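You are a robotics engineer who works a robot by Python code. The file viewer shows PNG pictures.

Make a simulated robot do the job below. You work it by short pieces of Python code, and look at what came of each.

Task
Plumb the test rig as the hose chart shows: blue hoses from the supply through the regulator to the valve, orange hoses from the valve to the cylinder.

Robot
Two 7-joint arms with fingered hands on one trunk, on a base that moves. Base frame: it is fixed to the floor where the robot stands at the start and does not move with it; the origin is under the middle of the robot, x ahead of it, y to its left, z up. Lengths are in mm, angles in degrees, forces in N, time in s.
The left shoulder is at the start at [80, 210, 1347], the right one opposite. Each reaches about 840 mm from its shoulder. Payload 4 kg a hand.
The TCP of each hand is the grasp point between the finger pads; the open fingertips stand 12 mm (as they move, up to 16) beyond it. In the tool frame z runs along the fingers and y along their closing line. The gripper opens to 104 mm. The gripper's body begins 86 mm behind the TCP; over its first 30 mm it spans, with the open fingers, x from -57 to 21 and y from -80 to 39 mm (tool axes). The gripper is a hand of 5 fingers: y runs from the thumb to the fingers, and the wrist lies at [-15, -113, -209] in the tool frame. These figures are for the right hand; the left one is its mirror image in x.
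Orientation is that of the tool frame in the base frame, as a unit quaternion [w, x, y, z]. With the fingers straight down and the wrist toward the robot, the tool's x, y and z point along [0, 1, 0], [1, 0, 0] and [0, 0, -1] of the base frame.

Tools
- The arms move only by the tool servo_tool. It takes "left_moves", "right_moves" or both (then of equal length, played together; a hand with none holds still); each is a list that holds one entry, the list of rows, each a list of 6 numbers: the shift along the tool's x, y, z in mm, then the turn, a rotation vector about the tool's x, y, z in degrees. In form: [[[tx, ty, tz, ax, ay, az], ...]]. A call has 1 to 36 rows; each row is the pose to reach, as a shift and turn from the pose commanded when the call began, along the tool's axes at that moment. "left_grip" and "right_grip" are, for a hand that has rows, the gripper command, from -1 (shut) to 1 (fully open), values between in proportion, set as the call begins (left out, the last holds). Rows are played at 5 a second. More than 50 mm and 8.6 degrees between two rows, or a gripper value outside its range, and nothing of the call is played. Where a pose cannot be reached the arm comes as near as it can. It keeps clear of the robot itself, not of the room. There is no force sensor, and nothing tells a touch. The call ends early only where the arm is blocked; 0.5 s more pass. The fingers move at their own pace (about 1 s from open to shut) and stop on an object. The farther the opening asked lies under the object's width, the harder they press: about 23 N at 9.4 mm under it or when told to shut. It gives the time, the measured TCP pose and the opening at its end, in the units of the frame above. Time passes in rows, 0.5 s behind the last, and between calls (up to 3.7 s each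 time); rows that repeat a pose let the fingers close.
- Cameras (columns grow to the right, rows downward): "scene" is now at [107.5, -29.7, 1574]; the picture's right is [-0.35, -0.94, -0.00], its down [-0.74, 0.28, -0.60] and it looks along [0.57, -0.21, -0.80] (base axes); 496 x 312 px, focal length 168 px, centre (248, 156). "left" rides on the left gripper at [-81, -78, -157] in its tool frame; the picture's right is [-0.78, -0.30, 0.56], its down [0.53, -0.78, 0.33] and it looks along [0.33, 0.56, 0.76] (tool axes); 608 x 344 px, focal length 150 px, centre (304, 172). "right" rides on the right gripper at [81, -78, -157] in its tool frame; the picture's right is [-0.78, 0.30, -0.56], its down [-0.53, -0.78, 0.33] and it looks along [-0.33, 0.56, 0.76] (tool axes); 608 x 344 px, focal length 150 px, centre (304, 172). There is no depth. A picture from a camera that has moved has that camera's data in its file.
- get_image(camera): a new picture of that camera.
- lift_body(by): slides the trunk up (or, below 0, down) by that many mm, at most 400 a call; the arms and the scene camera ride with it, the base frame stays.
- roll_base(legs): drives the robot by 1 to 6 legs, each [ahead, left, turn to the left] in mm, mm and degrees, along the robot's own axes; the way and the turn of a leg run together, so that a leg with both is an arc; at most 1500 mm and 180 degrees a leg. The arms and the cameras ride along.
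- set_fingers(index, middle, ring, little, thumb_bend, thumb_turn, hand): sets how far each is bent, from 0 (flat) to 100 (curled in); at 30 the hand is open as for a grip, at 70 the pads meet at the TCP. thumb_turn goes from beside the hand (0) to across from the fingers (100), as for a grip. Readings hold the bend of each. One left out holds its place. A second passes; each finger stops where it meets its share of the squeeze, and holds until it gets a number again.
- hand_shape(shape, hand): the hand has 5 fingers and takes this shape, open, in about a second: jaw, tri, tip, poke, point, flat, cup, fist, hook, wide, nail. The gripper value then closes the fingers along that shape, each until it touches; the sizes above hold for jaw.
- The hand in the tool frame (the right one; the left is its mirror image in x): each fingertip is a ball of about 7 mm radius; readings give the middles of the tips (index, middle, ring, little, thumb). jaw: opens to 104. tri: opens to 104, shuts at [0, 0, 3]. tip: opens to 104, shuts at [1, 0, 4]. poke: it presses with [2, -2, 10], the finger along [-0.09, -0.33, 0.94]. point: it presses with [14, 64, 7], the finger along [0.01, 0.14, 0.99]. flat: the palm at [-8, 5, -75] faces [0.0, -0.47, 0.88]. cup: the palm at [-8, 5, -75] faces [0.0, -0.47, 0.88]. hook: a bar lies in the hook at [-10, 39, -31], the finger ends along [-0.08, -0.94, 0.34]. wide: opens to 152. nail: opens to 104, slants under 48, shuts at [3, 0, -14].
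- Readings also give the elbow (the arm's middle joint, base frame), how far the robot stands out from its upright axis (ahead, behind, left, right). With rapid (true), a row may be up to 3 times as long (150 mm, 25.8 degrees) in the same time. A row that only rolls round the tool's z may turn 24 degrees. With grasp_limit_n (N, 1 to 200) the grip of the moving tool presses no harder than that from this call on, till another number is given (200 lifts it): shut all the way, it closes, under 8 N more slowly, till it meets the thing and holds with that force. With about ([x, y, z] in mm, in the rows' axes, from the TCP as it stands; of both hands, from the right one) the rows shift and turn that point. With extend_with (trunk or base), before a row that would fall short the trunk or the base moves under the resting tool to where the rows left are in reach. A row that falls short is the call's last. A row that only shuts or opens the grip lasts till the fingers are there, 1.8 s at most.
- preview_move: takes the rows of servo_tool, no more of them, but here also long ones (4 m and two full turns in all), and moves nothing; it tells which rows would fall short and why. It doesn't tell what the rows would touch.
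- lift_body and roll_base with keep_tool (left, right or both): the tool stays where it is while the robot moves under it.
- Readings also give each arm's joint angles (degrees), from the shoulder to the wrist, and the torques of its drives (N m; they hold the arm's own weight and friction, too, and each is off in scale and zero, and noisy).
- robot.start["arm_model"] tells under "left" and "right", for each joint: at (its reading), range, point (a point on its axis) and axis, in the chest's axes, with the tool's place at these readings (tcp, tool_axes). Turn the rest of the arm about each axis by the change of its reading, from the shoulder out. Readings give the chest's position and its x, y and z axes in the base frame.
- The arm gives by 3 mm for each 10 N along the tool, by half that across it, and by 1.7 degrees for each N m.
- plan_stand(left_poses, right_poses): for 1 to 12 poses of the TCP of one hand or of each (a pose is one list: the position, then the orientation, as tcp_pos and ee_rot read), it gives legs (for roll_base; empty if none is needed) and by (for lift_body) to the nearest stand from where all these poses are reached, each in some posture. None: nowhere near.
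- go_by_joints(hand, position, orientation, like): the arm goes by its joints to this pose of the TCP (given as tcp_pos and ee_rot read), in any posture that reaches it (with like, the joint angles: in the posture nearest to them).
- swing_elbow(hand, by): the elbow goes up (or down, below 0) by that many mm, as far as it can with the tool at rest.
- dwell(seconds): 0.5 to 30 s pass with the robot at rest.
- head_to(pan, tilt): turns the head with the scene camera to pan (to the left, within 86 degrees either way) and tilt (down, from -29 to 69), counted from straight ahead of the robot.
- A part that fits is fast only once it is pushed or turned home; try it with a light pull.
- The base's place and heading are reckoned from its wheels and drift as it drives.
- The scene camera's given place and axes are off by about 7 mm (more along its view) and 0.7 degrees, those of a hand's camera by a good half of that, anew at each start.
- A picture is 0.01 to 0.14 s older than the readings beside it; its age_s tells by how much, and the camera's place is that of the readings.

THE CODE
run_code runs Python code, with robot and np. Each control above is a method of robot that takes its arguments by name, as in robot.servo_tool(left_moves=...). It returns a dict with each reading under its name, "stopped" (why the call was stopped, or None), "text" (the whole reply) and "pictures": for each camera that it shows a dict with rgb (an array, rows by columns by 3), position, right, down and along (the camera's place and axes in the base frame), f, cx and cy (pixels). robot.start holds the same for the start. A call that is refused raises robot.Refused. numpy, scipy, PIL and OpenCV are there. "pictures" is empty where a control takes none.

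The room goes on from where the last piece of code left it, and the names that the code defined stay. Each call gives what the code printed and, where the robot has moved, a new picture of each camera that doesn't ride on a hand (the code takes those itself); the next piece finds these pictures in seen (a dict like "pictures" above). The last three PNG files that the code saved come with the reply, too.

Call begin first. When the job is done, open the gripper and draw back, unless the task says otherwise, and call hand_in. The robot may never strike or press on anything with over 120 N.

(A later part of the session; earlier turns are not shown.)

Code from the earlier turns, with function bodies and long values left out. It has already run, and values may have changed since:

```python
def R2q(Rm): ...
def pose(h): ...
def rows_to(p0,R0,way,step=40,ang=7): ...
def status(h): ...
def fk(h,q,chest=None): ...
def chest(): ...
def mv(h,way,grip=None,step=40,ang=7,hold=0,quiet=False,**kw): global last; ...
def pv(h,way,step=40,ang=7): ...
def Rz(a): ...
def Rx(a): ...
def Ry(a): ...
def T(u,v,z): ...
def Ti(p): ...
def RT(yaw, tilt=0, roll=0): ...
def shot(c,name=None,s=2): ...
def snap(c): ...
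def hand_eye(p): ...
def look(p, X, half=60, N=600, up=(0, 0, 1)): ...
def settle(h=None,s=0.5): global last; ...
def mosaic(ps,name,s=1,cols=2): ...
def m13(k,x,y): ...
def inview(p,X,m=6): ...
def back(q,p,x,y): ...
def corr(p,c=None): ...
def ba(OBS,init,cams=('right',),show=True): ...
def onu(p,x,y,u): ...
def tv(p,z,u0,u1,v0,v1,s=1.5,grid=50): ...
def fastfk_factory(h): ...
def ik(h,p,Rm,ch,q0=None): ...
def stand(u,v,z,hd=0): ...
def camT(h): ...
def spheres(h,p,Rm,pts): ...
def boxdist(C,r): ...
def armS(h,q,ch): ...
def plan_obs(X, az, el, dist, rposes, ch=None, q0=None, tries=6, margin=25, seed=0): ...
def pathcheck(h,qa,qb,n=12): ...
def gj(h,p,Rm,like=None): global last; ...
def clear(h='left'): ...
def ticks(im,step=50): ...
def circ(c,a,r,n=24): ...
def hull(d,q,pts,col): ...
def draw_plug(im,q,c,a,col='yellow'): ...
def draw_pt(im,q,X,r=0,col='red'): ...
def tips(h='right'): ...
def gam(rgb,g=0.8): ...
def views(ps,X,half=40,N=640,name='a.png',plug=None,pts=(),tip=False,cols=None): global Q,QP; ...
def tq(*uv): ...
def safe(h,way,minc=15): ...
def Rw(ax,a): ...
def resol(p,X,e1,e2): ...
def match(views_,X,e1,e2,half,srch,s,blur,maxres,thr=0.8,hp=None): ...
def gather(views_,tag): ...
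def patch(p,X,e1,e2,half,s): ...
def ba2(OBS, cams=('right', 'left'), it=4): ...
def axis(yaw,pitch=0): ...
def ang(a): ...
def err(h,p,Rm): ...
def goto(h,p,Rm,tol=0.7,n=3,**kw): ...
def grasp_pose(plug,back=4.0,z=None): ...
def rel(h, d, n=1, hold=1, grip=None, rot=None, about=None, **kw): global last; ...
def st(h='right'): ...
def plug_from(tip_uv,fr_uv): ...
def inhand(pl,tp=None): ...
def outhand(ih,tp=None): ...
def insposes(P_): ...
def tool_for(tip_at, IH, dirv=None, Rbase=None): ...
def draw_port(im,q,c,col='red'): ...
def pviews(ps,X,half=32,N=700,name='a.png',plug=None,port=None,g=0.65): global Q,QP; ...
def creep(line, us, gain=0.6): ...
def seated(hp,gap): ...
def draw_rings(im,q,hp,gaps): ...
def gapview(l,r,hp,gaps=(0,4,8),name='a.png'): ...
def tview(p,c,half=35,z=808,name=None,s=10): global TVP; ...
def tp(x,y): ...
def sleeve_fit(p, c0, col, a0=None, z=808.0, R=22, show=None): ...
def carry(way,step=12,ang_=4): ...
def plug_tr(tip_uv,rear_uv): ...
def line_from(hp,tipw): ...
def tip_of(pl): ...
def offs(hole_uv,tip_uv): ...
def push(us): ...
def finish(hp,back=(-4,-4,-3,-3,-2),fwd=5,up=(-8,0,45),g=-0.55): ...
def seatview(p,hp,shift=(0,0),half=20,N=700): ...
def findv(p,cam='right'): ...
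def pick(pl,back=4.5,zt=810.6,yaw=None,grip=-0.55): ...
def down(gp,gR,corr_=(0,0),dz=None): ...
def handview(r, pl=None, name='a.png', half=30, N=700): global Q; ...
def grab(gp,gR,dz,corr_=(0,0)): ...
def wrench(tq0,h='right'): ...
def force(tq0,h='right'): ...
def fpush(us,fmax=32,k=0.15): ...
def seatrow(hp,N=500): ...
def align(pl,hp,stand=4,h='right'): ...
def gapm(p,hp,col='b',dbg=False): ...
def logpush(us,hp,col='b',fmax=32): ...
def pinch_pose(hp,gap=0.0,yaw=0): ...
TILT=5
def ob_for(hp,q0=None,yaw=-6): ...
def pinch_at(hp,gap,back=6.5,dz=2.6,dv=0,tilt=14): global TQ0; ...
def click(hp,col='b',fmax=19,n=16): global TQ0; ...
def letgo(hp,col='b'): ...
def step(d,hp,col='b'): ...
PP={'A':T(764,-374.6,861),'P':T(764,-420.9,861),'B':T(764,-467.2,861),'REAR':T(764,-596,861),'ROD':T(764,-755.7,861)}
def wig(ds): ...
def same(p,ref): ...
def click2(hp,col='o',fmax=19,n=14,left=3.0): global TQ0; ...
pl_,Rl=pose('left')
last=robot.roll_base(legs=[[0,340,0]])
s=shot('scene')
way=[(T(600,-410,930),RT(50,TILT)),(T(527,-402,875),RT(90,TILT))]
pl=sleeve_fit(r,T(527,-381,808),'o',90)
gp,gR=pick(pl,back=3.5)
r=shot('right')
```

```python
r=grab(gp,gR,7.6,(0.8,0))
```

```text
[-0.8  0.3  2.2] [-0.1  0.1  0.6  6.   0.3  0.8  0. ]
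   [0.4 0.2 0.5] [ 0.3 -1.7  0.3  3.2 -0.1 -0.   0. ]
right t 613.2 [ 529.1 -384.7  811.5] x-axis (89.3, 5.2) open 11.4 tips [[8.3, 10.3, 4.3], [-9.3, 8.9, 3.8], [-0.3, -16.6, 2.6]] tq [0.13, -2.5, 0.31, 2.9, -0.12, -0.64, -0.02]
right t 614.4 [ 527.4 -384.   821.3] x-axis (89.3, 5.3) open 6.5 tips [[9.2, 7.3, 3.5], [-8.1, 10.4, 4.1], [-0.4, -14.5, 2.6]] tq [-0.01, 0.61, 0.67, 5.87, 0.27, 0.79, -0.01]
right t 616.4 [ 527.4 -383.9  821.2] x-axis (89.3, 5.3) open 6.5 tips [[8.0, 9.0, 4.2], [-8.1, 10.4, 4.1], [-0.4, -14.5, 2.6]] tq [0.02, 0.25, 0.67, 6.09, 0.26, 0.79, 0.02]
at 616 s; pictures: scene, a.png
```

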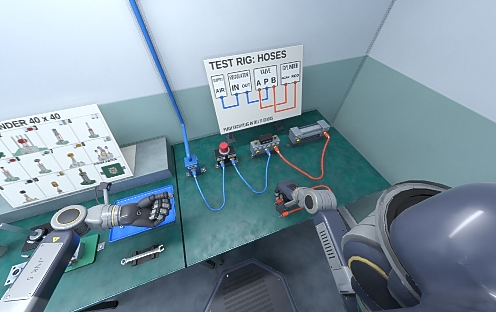

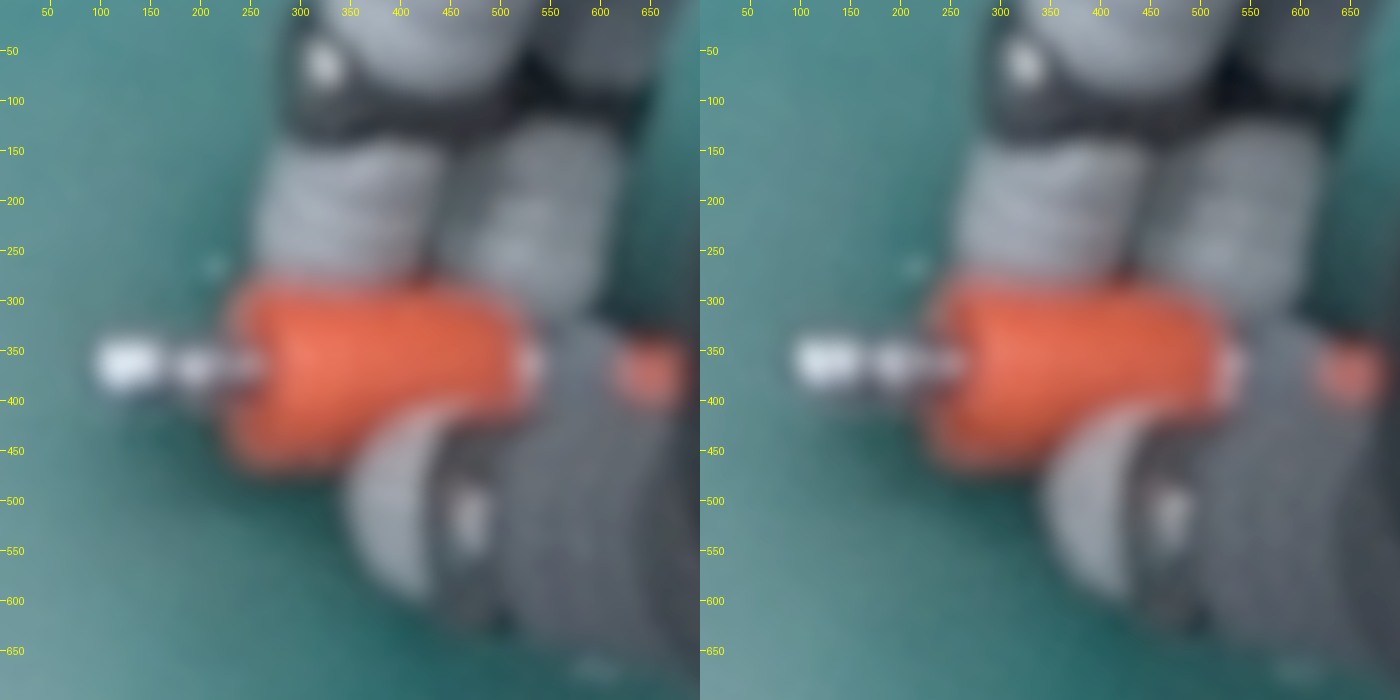

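```python
ok=carry([(T(565,-392,865),RT(72,TILT)),(T(625,-430,900),RT(50,TILT))],step=14,ang_=4.5)
s=shot('scene');r=shot('right');tv(corr(s),808,420,860,-820,-150,1.7).save('b.png');handview(r)
```

```text
right t 617.8 [ 565.2 -393.8  866.1] x-axis (71.9, 5.0) open 6.1 tips [[8.0, 9.0, 4.2], [-8.3, 7.9, 2.7], [0.9, -14.6, 2.9]] tq [0.17, 1.31, 0.42, 6.02, -0.04, 0.8, 0.01]
right t 619.5 [ 625.6 -428.7  901.5] x-axis (49.9, 5.1) open 6.1 tips [[8.0, 9.0, 4.2], [-9.2, 8.0, 2.5], [0.9, -14.6, 2.9]] tq [-0.17, 3.87, -0.04, 5.82, -0.31, 0.87, 0.05]
at 619 s; pictures: scene, b.png, a.png
```

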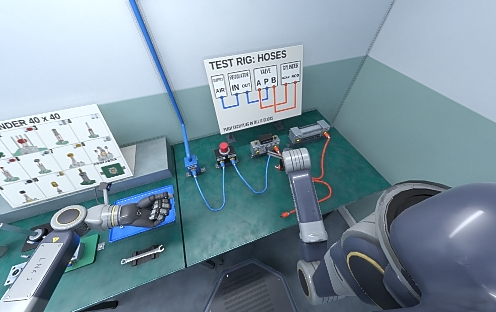

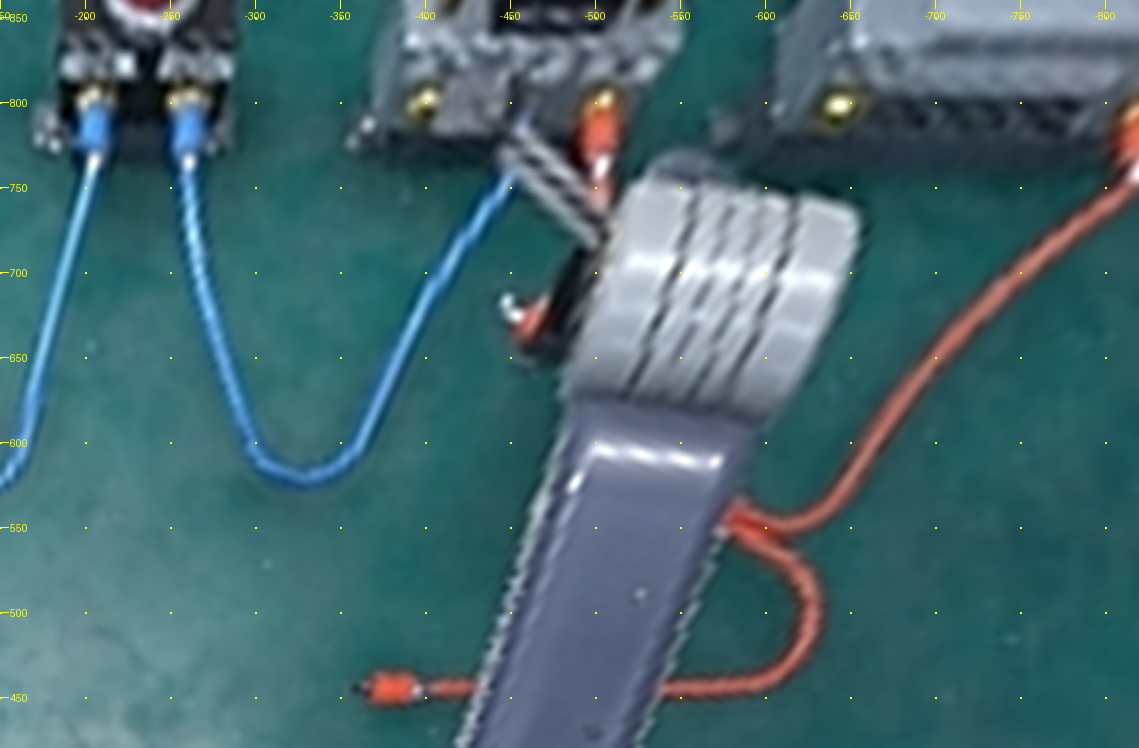

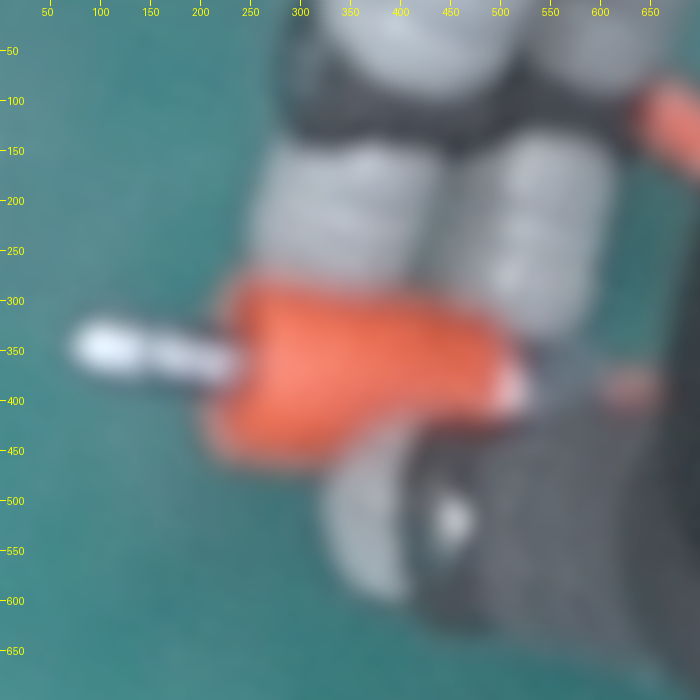

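```python
def carry(way,step=12,ang_=4):
    for w in way:
        mv('right',[w],step=step,ang=ang_,quiet=True);st()
        if last['right_opening']<5 or last['stopped']:print('GRIP?');return False
    return True
ok=carry([(T(678,-500,905),RT(25,TILT)),(T(700,-560,890),RT(8,TILT)),(T(702,-596,870),RT(-2,TILT))],step=14,ang_=4.5)
s=shot('scene');r=shot('right');tv(corr(s),808,420,860,-820,-150,1.7).save('b.png');handview(r)
ch=chest()
for dv in (-120,-180,-220):
    c2=(ch[0]+T(0,dv,0),ch[1]);hp_=PP['REAR']
    plan_obs(hp_-T(20,0,0),57,30,200,[(hp_-T(14,0,-4),RT(-3,5)),(hp_-T(50,0,-4),RT(-3,10))],ch=c2,q0=np.array([20,35,-85,70,-70,33,-80.]),tries=2,margin=20)
```

```text
right t 621.4 [ 679.5 -498.7  904.1] x-axis (25.2, 5.0) open 6.1 tips [[8.7, 7.9, 2.8], [-9.2, 9.5, 4.3], [-0.7, -13.9, 3.2]] tq [0.69, 7.43, -0.51, 5.09, -0.42, 0.65, -0.01]
right t 623.0 [ 698.4 -563.   889.7] x-axis (8.2, 4.7) open 6.1 tips [[8.7, 7.9, 2.8], [-8.8, 8.2, 4.2], [-0.7, -13.9, 3.2]] tq [-0.39, 8.1, -0.98, 5.69, -0.62, 0.59, 0.05]
right t 624.1 [ 701.5 -594.2  869.2] x-axis (-2.0, 4.9) open 6.1 tips [[8.5, 7.8, 4.2], [-8.1, 8.0, 3.0], [-0.3, -12.9, 2.9]] tq [-0.19, 8.97, -1.09, 5.78, -0.7, 0.43, -0.01]
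cost 14.17 q [-20.9  43.7 -63.1  41.5 -52.   32.7 -99.4] tcp [ 585.4 -586.1  918. ] cam [ 679.9 -417.4  940.6] D 206 uv [399.2  74.3] clear 19.0 27.0 113.0 ztool [ -8.3 -94.1  32.8]
cost 9.68 q [ -5.   38.6 -72.6  56.3 -61.5  29.4 -90.6] tcp [ 585.2 -593.4  917.4] cam [ 671.3 -420.6  942.8] D 207 uv [398.9  75.5] clear 19.0 28.0 129.0 ztool [ -3.8 -94.9  31.3]
cost 6.81 q [  6.   37.2 -80.   64.4 -68.3  28.7 -83.9] tcp [ 585.2 -597.8  916.6] cam [ 667.  -423.9  947.2] D 207 uv [399.   76.4] clear 19.0 29.0 140.0 ztool [ -1.6 -95.8  28.6]
at 624 s; pictures: scene, b.png, a.png
```

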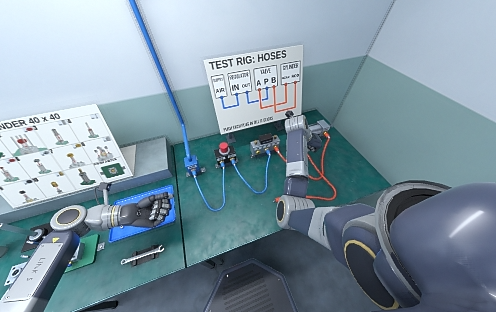

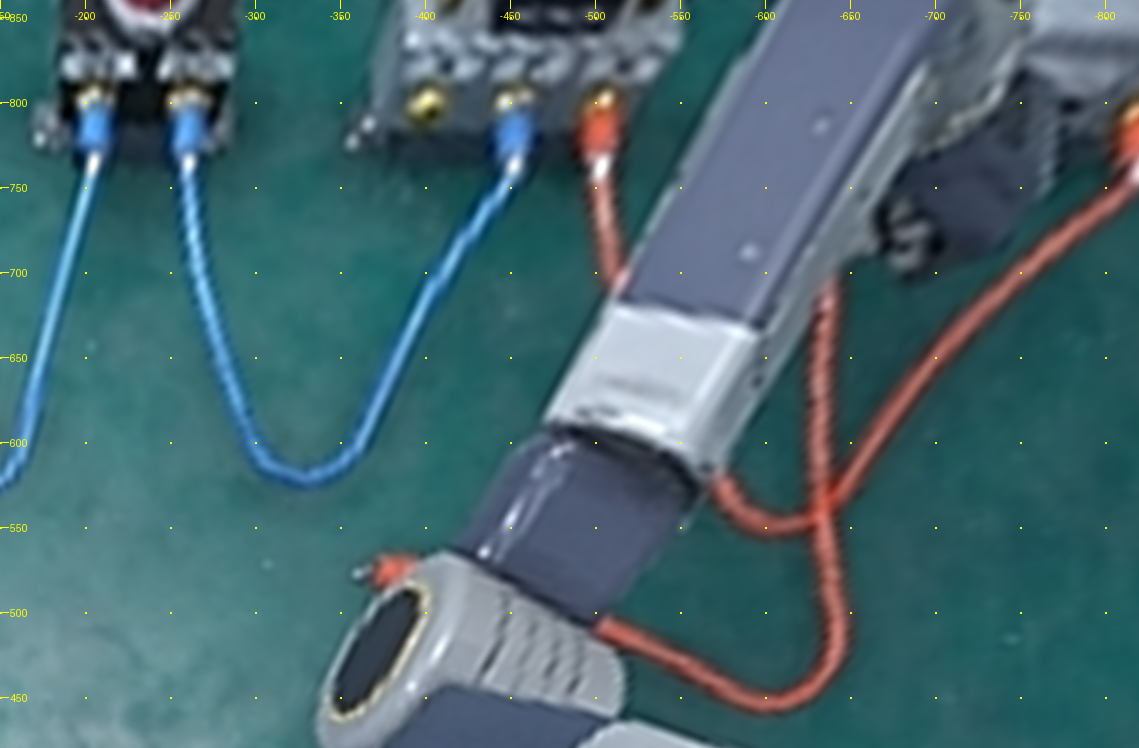

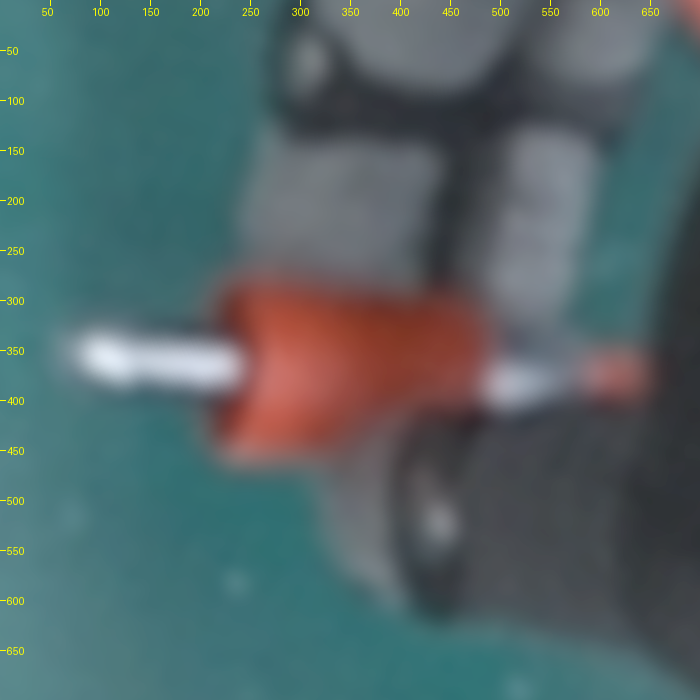

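```python
last=robot.roll_base(legs=[[0,-200,0]],keep_tool='right');print(last['stopped']);settle();st();status('right');print(Ti(chest()[0]),last['robot x, y, heading'])
o=ob_for(PP['REAR'],q0=np.array([20,35,-85,70,-70,33,-80.]))
way=[(o[0]+T(0,220,25),o[1]),(o[0]+T(0,100,8),o[1]),(o[0]+T(0,15,2),o[1])]
ok=safe('left',way);print(ok)
if ok:
    mv('left',way,step=35,quiet=True);settle();status('left');st();clear()
l=shot('left');r=shot('right');P=PP['REAR']
pviews([l,r],P-T(38,0,0),50,port=P)
```

```text
None
right t 629.3 [ 704.3 -590.2  869. ] x-axis (-1.8, 4.8) open 6.8 tips [[8.9, 8.6, 3.7], [-9.2, 7.8, 2.4], [1.9, -15.3, 3.8]] tq [0.15, 8.33, -0.82, 5.1, -0.81, 0.13, 0.03]
right t 629.3 tcp [ 779.6 -486.4  869. ] open 6.8 J [-21.2  29.4  19.3  74.2 -47.1 -98.   88.9] elb [449.1, -426.9, 997.0] stop None
[ 187.9 -327.2 1267. ] [229.7, -297.4, 8.1]
cost 9.27 q [ -1.   37.  -74.5  59.3 -63.2  29.6 -90. ] tcp [ 586.  -595.1  917.7] cam [ 670.4 -421.5  942.1] D 206 uv [398.6  75.8] clear 19.0 28.0 129.0 ztool [ -2.8 -94.8  31.7]
safe? [20.7 28.2  0. ] rows 12 q [  3.4  36.  -76.4  62.1 -65.3  30.7 -88.7]
True
left t 633.0 tcp [ 660.3 -492.5  919.2] open 96.2 J [  4.7  35.6 -77.   63.6 -67.   30.8 -87.4] elb [438.7, -21.0, 1021.5] stop None
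right t 633.0 [ 705.3 -590.   870.4] x-axis (-1.8, 4.8) open 0.0 tips [[5.8, 5.0, 3.3], [-8.4, 0.6, 2.5], [0.9, -1.5, 1.6]] tq [0.08, 8.47, -0.8, 5.07, -0.75, 0.16, 0.03]
[(21, 31)]
at 633 s; pictures: scene, a.png
```

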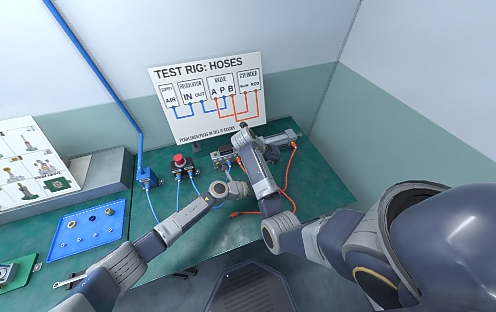

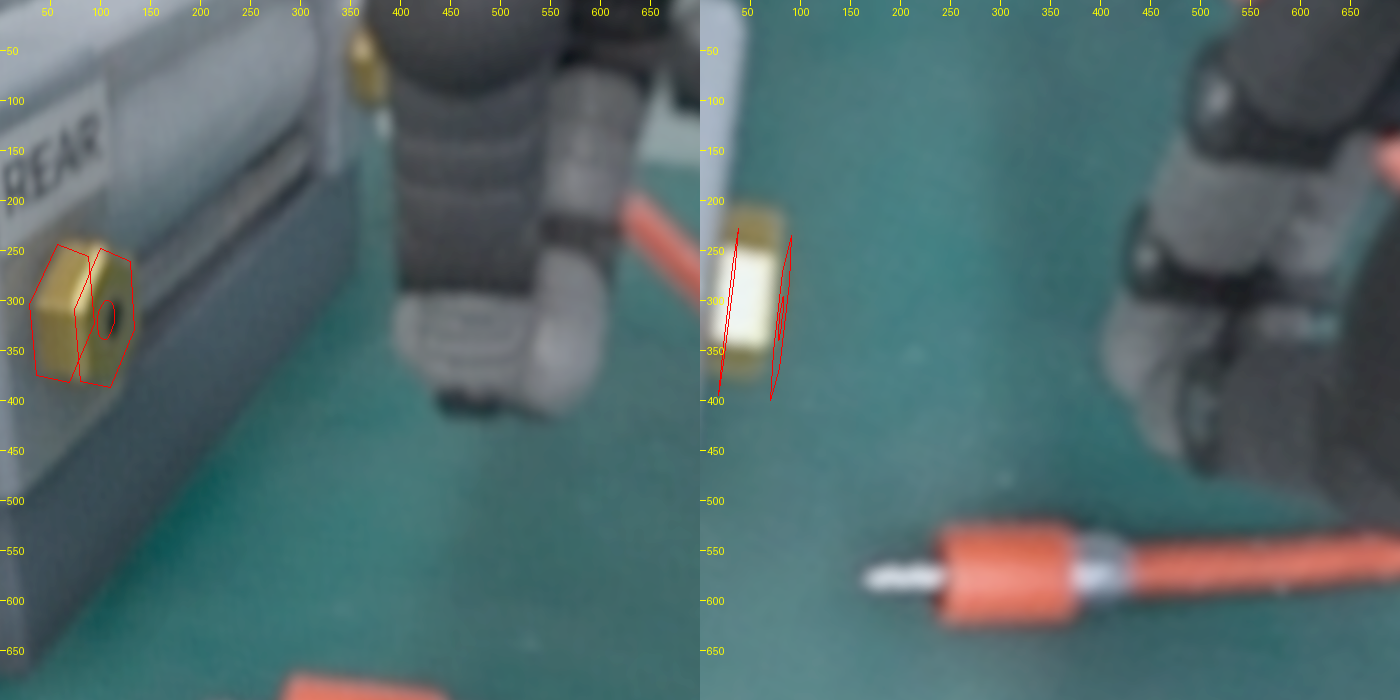

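```python
pl_,Rl=pose('left')
way_out=[(pl_+T(0,100,8),Rl),(pl_+T(0,205,25),Rl)]
if safe('left',way_out): mv('left',way_out,step=35,quiet=True)
rel('right',(5,10,12),n=2,grip=-0.55,hold=2);settle();st();clear()
r=shot('right');s=shot('scene');tv(corr(r),808,600,820,-720,-430,3).save('b.png');tv(corr(s),808,420,860,-820,-150,1.7).save('c.png')
```

```text
safe? [23.  38.1  0. ] rows 6 q [ 58.1  35.3 -98.9  83.7 -70.   54.6 -90.4]
right t 636.5 [ 710.5 -579.7  881.3] x-axis (-1.8, 4.8) open 23.5 tips [[9.0, 18.7, 3.5], [-8.7, 18.2, 4.3], [0.4, -19.7, 3.6]] tq [0.0, 8.66, -0.94, 5.08, -0.77, 0.16, 0.02]
[(46, 85)]
at 637 s; pictures: scene, b.png, c.png
```

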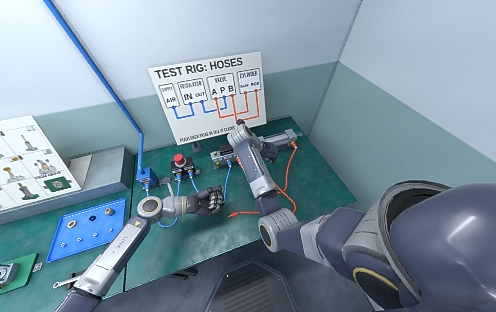

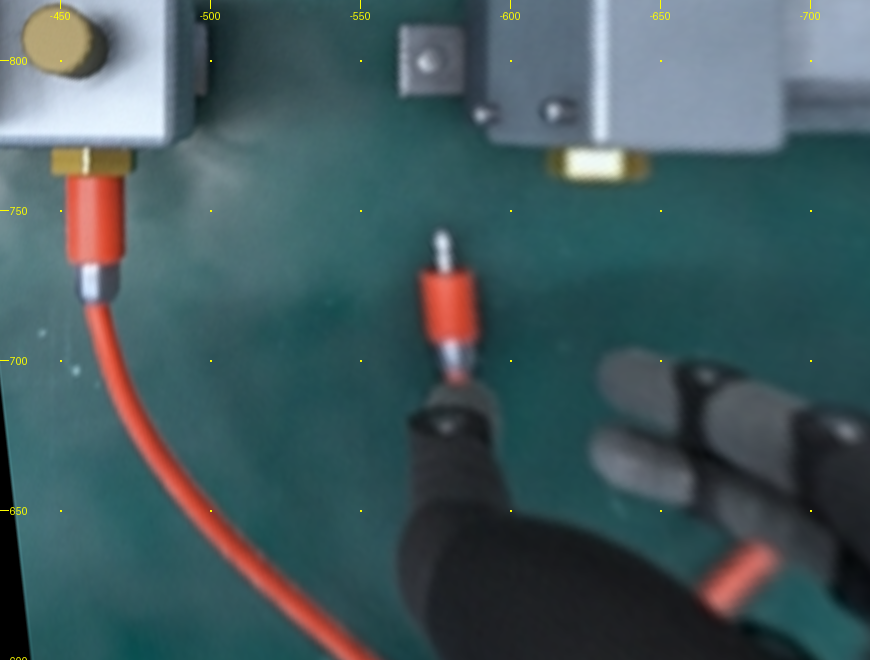

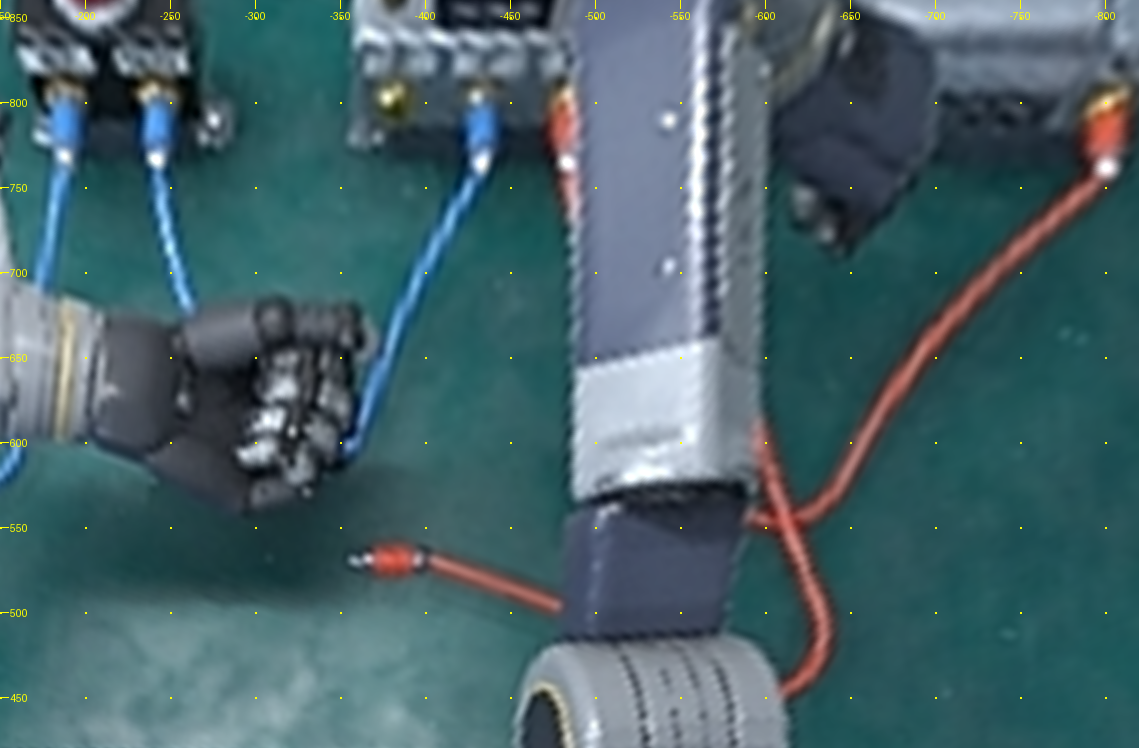

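```python
pl=sleeve_fit(r,T(718,-580,808),'o',5)
gp,gR=pick(pl,back=3.5);r=shot('right')
handview(r,pl);print(inhand(pl));st();clear()
```

```text
plug [ 718.2 -579.7  808. ] yaw 4.9
   (array([-0.6,  0.4,  6.3]), array([-0.2, -0.2,  0.1])) [ 0.1  8.3 -0.5  5.2 -0.8  0.1  0.1]
   (array([ 2.2, -0.2,  4. ]), array([-0.2, -0.1,  0.1])) [-0.4  8.2 -0.8  5.7 -0.8  0.1  0.1]
(array([ 0.8, -0.4,  6.7]), array([1. , 0. , 0.1]))
right t 640.9 [ 716.8 -580.2  814.6] x-axis (5.0, 5.0) open 23.5 tips [[9.0, 18.7, 3.5], [-8.7, 18.2, 4.3], [0.4, -19.7, 3.6]] tq [-0.44, 8.18, -0.85, 5.68, -0.8, 0.06, 0.05]
[(45, 68)]
at 641 s; pictures: scene, a.png
```

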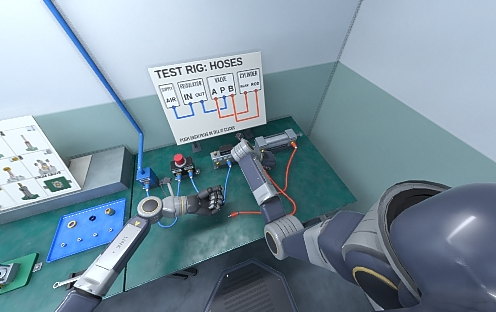

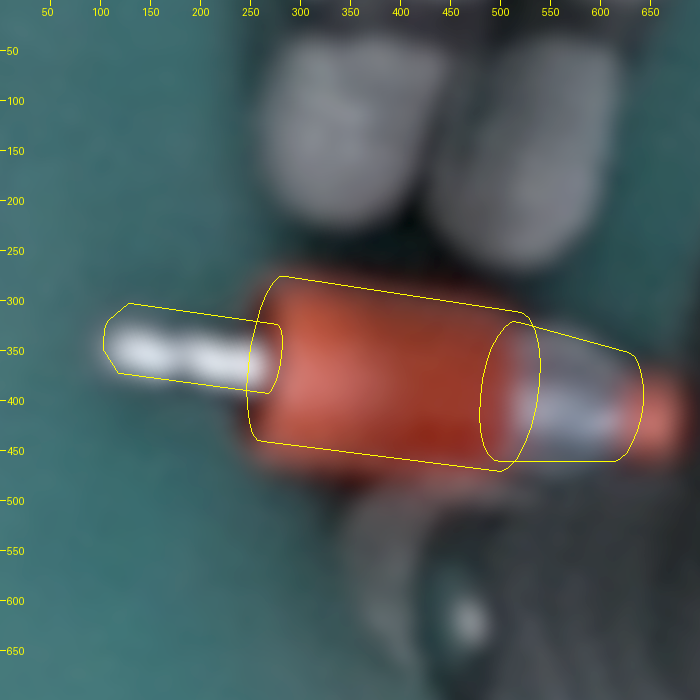

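```python
r=grab(gp,gR,6.2,(-2.4,0.8))
```

```text
[-1.6  0.5  2.1] [-0.5  7.7 -0.6  5.4 -0.7  0.1  0. ]
   [-1.7 -0.3  1.5] [ 0.   6.5 -0.4  3.   0.1  0.2  0. ]
right t 643.1 [ 714.4 -581.3  813.7] x-axis (5.0, 5.1) open 12.0 tips [[9.4, 10.4, 3.7], [-8.6, 10.3, 2.8], [0.6, -16.8, 3.0]] tq [-1.57, 6.23, -0.47, 3.05, 0.48, 0.07, 0.0]
right t 644.1 [ 714.4 -579.7  822.8] x-axis (5.1, 5.2) open 7.3 tips [[8.4, 8.6, 4.1], [-7.1, 10.1, 3.0], [-0.5, -13.6, 1.6]] tq [0.47, 8.53, -0.59, 5.07, -0.87, 0.14, -0.01]
right t 646.1 [ 714.5 -579.9  822.5] x-axis (5.1, 5.1) open 7.4 tips [[8.3, 9.2, 4.3], [-9.8, 8.7, 3.6], [1.0, -13.8, 3.5]] tq [0.02, 8.18, -0.59, 5.24, -0.83, 0.15, 0.03]
at 646 s; pictures: scene, a.png
```

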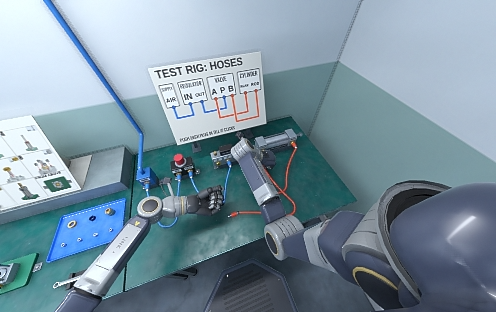

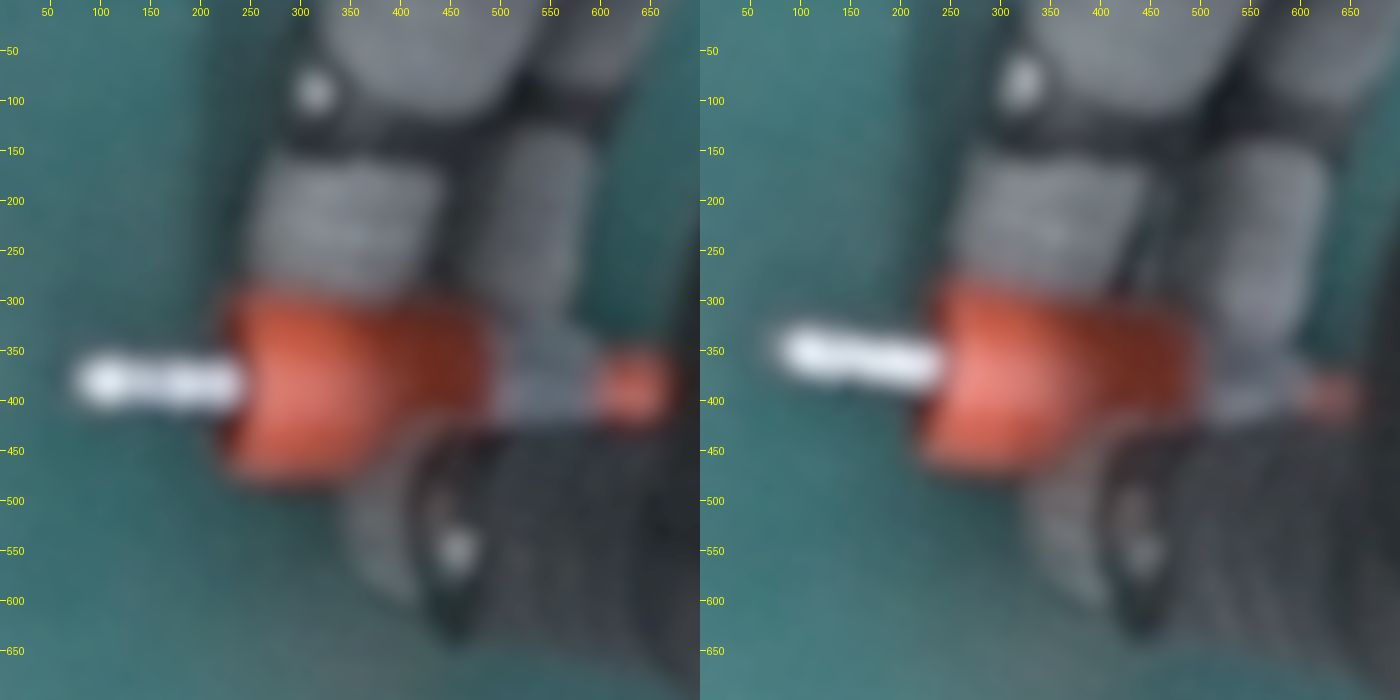

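```python
ok=carry([(T(712,-590,850),RT(2,TILT)),(T(718,-598,866),RT(0,6))],step=14)
way=[(o[0]+T(0,100,16),o[1]),(o[0]+T(0,25,10),o[1])]
ok2=safe('left',way)
if ok and ok2: mv('left',way,step=40,quiet=True);settle();st()
l=shot('left');r=shot('right');P=PP['REAR']+T(2,-3,0)
pviews([l,r],P-T(32,0,0),42,port=P)
```

```text
right t 647.4 [ 710.7 -589.   849.7] x-axis (1.6, 4.9) open 7.7 tips [[5.3, 9.6, 4.3], [-7.8, 9.4, 3.6], [0.9, -14.2, 2.2]] tq [0.35, 8.67, -0.64, 5.12, -0.87, 0.16, 0.07]
right t 649.0 [ 716.9 -595.9  865.5] x-axis (-0.1, 5.9) open 7.7 tips [[9.5, 9.7, 4.7], [-7.8, 9.4, 3.6], [-0.1, -15.1, 3.4]] tq [-0.45, 8.93, -0.72, 5.41, -0.84, 0.09, 0.06]
safe? [28.7 28.4  0. ] rows 6 q [  6.8  36.2 -78.4  65.2 -67.4  31.2 -86. ]
right t 651.8 [ 717.  -596.2  865.4] x-axis (-0.1, 5.9) open 7.7 tips [[9.5, 9.7, 4.7], [-7.8, 9.4, 3.6], [-0.1, -15.1, 3.4]] tq [0.04, 8.59, -0.71, 5.15, -0.81, 0.22, 0.01]
at 652 s; pictures: scene, a.png
```

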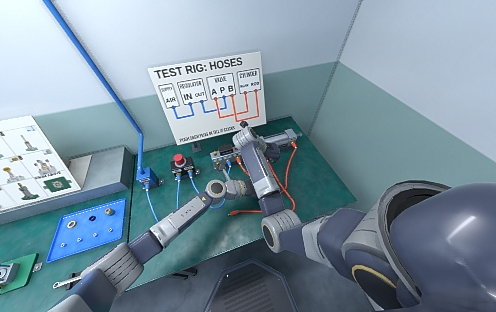

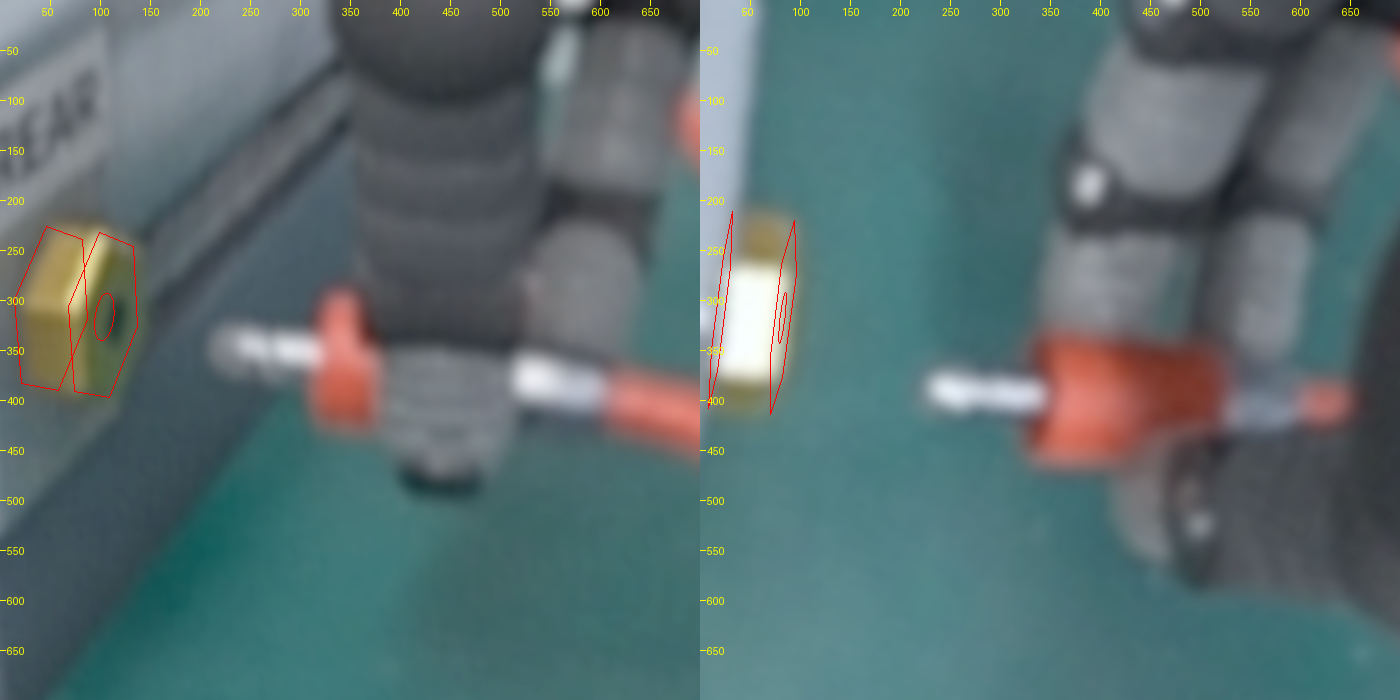

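```python
hp,e=tq((115,320),(92,314));print(Ti(hp),e)
pl=plug_tr([(212,351),(220,390)],[(605,400),(602,402)])
print(inhand(pl))
align(pl,hp,3.5);st()
l=shot('left');r=shot('right')
pviews([l,r],hp-T(20,0,0),30,port=hp,plug=(hp-T(3.5+25.5,0,0),axis(0)))
```

```text
[ 764.9 -599.9  860.4] [0.1, 0.1]
tip [ 749.4 -591.9  861.7] [0.5, 0.5] rear [ 702.  -595.6  861.2] [0.6, 0.6] len 47.6 ang (4.4, 0.7)
(array([ 6.5, -2.3,  4.7]), array([ 1. , -0.1,  0.1]))
rot [-0.   0.7 -4.4] off [15.5 -8.  -1.3]
right t 653.8 [ 729.7 -603.4  864.8] x-axis (-4.2, 5.5) open 7.1 tips [[7.7, 8.9, 4.1], [-7.8, 9.4, 3.6], [0.1, -14.0, 2.9]] tq [0.16, 8.88, -0.88, 5.27, -0.81, 0.17, 0.03]
at 654 s; pictures: scene, a.png
```

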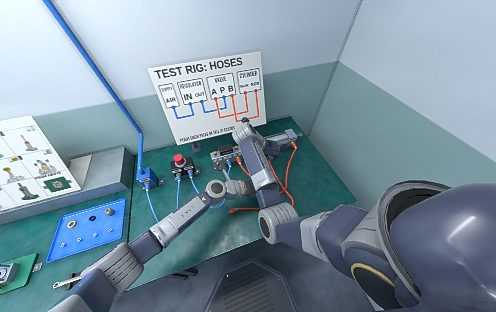

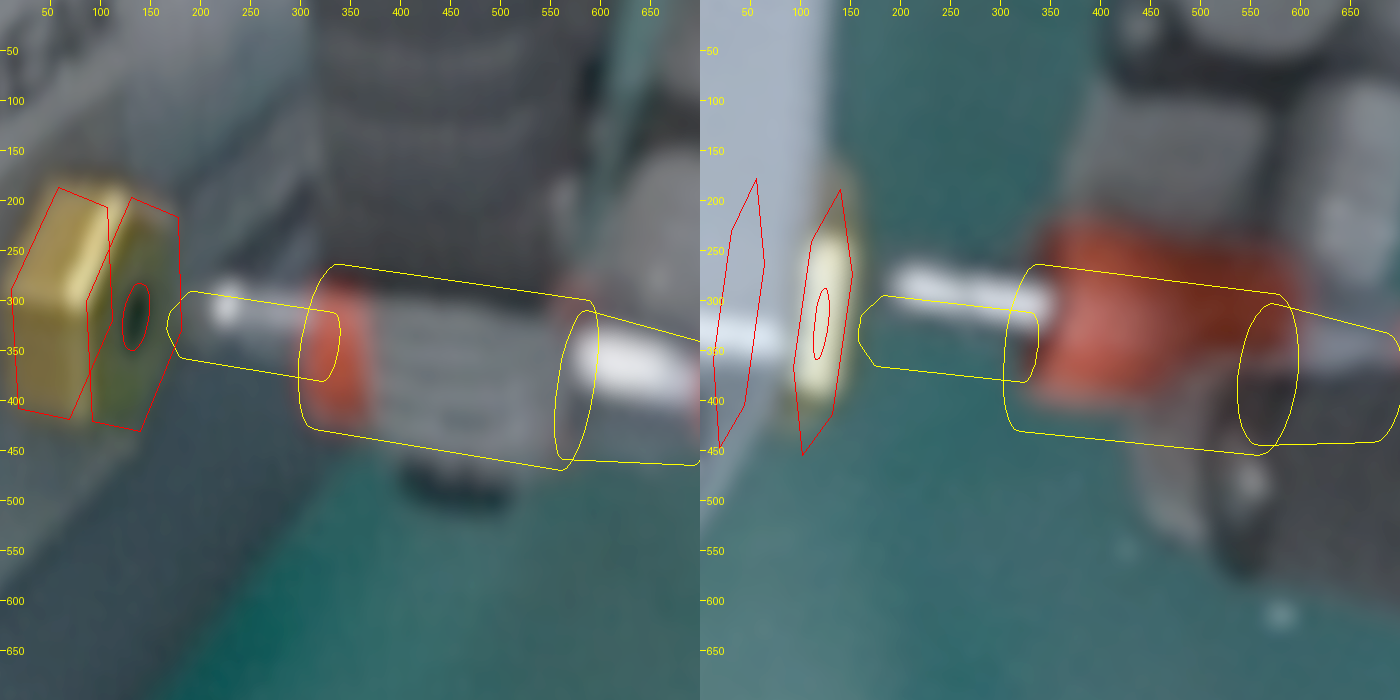

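```python
h_,d=offs([(136,315),(134,299)],[(188,308),(178,282)])
rel('right',(1,1.6,-0.6),hold=0)
TQ0=np.array(last['right_joint torques'])+np.array([0,.2,0,0,0,0,0])
fpush([3,2.5,2.5],fmax=5)
l=shot('left');r=shot('right')
pviews([l,r],hp-T(16,0,0),28,port=hp,plug=(hp-T(-4+25.5,0,0),axis(0)))
```

```text
hole [ 764.7 -601.6  860.3] [1.0, 1.0] tip [ 760.9 -603.7  860.6] [0.7, 0.7] offset [ 3.9  2.1 -0.3]
  3 [ 733.8 -602.7  863.2] 7.1 F [-0.3  0.1  0.1]
  2.5 [ 735.6 -601.5  865.7] 7.1 F [ 0.3 -0.2  0.2]
  2.5 [ 737.4 -602.3  864.1] 7.1 F [ 2.6 -0.9 -0.4]
at 656 s; pictures: scene, a.png
```

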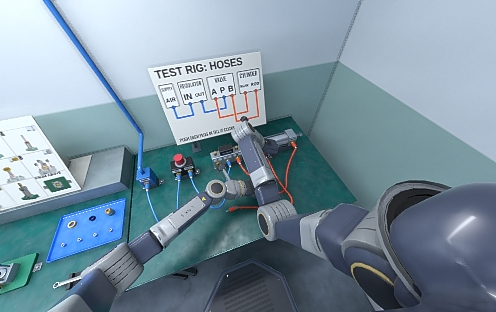

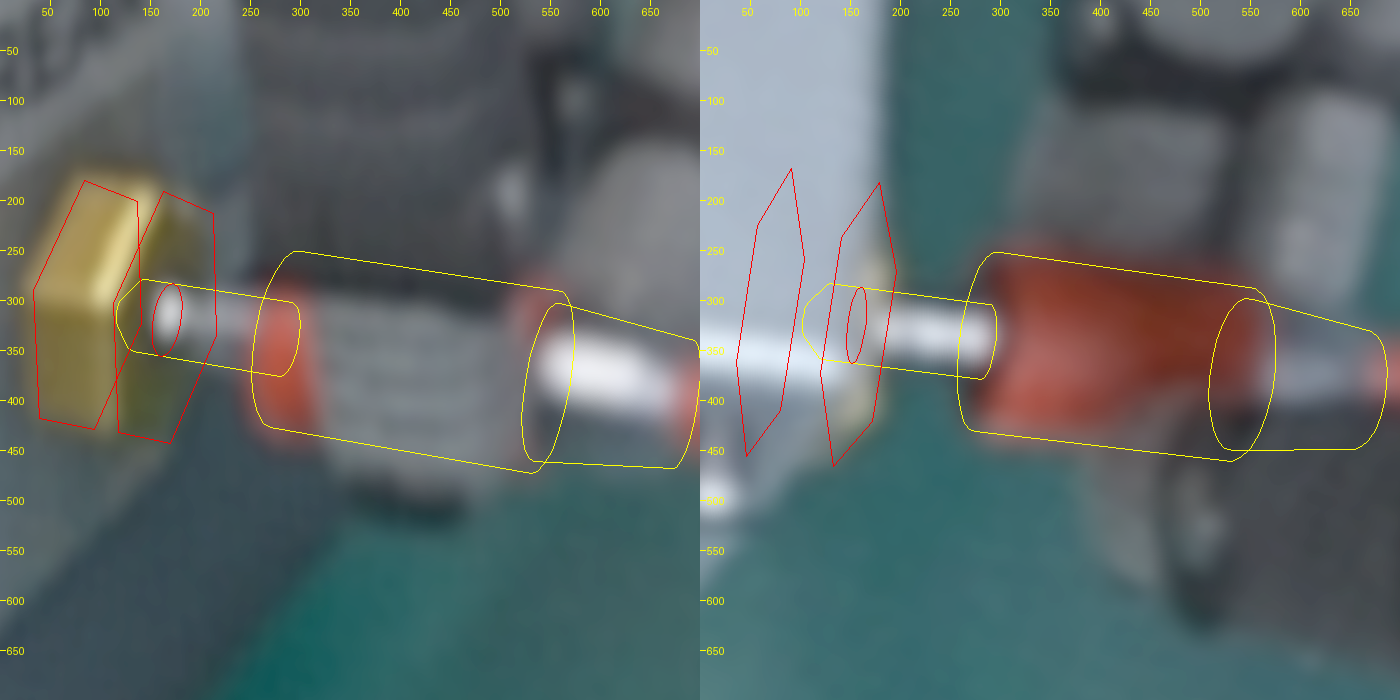

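```python
def lpush(us,fmax=9.5,left=2.8):
    for du in us:
        F=force(TQ0)
        if F[0]>fmax: print('force limit');break
        tgt=np.array([left*min(1,max(0,F[0])/8),-0.08*max(F[0],0)])
        lat=np.clip(0.4*(tgt-F[1:]),-1,1)
        rel('right',(du,lat[0],lat[1]),hold=0);print(' ',du,lat,Ti(pose('right')[0]),last['right_opening'],'F',force(TQ0))
        if last['stopped']:break
lpush([2.5,2,2,2,1.5,1.5,1.5])
l=shot('left');r=shot('right')
pviews([l,r],hp-T(16,0,0),28,port=hp,plug=(hp-T(4+11,0,0),axis(0)))
```

```text
2.5 [0.7 0.1] [ 739.4 -601.8  864.8] 7.8 F [ 4.1 -0.3 -0.3]
  2 [0.7 0. ] [ 741.  -600.7  864.9] 7.8 F [ 3.   0.7 -0.4]
  2 [0.2 0.1] [ 742.7 -600.8  865.3] 7.8 F [ 4.9  0.2 -0.5]
  2 [0.6 0. ] [ 743.1 -601.   865.5] 7.7 F [ 7.4  0.9 -1.1]
  1.5 [0.7 0.2] [ 745.2 -601.3  865.2] 7.7 F [ 9.   1.6 -0.8]
  1.5 [0.5 0. ] [ 745.9 -600.6  864.4] 7.8 F [11.8  2.2 -1.4]
force limit
at 659 s; pictures: scene, a.png
```

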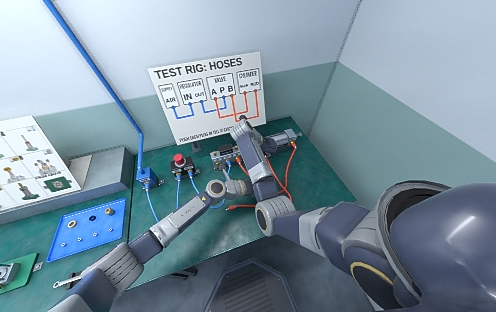

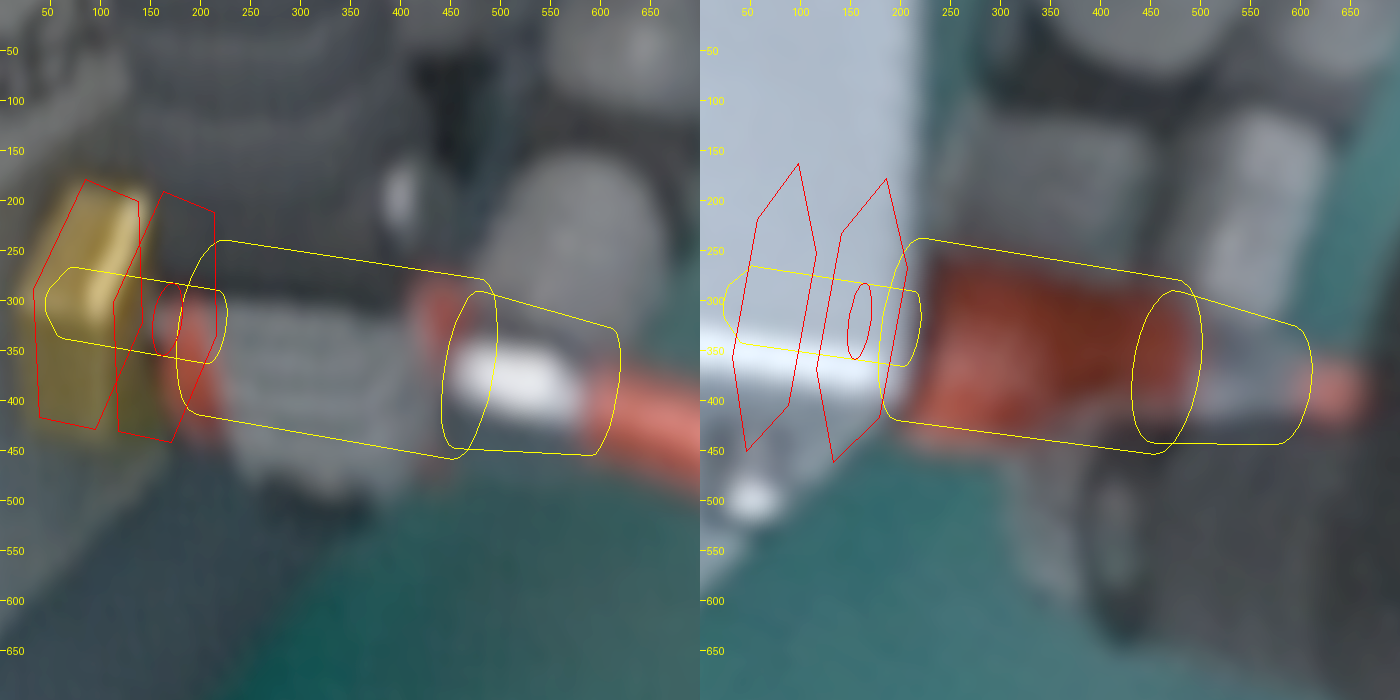

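```python
F=force(TQ0);rel('right',(-(F[0]-1)/1.7,-1.2,0.5),hold=0);print(force(TQ0))
rel('right',(0,0,0),hold=2,grip=-0.6);st()
rel('right',(-4,0,30),n=3);rel('right',(-24,0,36),n=2);settle();st();clear()
l=shot('left');r=shot('right')
gapview(l,r,hp,name='b.png');g=gapm(r,hp,'o');print(g)
hpE=hp+T(0,-0.7,0)
if 2<g<6:
    last=robot.hand_shape(shape='tip',hand='right')
    rel('right',(0,0,0),hold=2,grip=-0.58)
    l,r=pinch_at(hpE,4.0,back=9.5,dz=1.5);st();clear()
```

```text
[2.3 2.1 0.2]
right t 661.5 [ 745.4 -599.5  865. ] x-axis (-4.2, 5.5) open 20.3 tips [[7.8, 16.4, 4.2], [-8.4, 16.9, 4.2], [0.2, -18.6, 2.9]] tq [-0.04, 9.57, -0.78, 5.14, -0.78, 0.1, 0.02]
right t 664.0 [ 715.6 -600.3  931.8] x-axis (-4.1, 5.5) open 20.3 tips [[7.8, 16.4, 4.2], [-8.4, 16.9, 4.2], [0.2, -18.6, 2.9]] tq [0.09, 9.4, -0.91, 4.51, -0.73, 0.29, 0.04]
[(30, 56)]
3.57
right at [ 729.9 -600.3  862. ] err [0.4 0.3 0.1] [0.  0.2 0.2] it 1 open 22.3
right t 670.7 [ 729.9 -600.3  862. ] x-axis (0.2, 13.8) open 22.3 tips [[-0.9, 17.2, 3.7], [-9.2, -4.5, -46.8], [-0.1, -19.3, 3.5]] tq [0.1, 8.19, -0.6, 5.39, -0.77, 0.27, 0.01]
[(30, 23)]
at 671 s; pictures: scene, b.png, a.png
```

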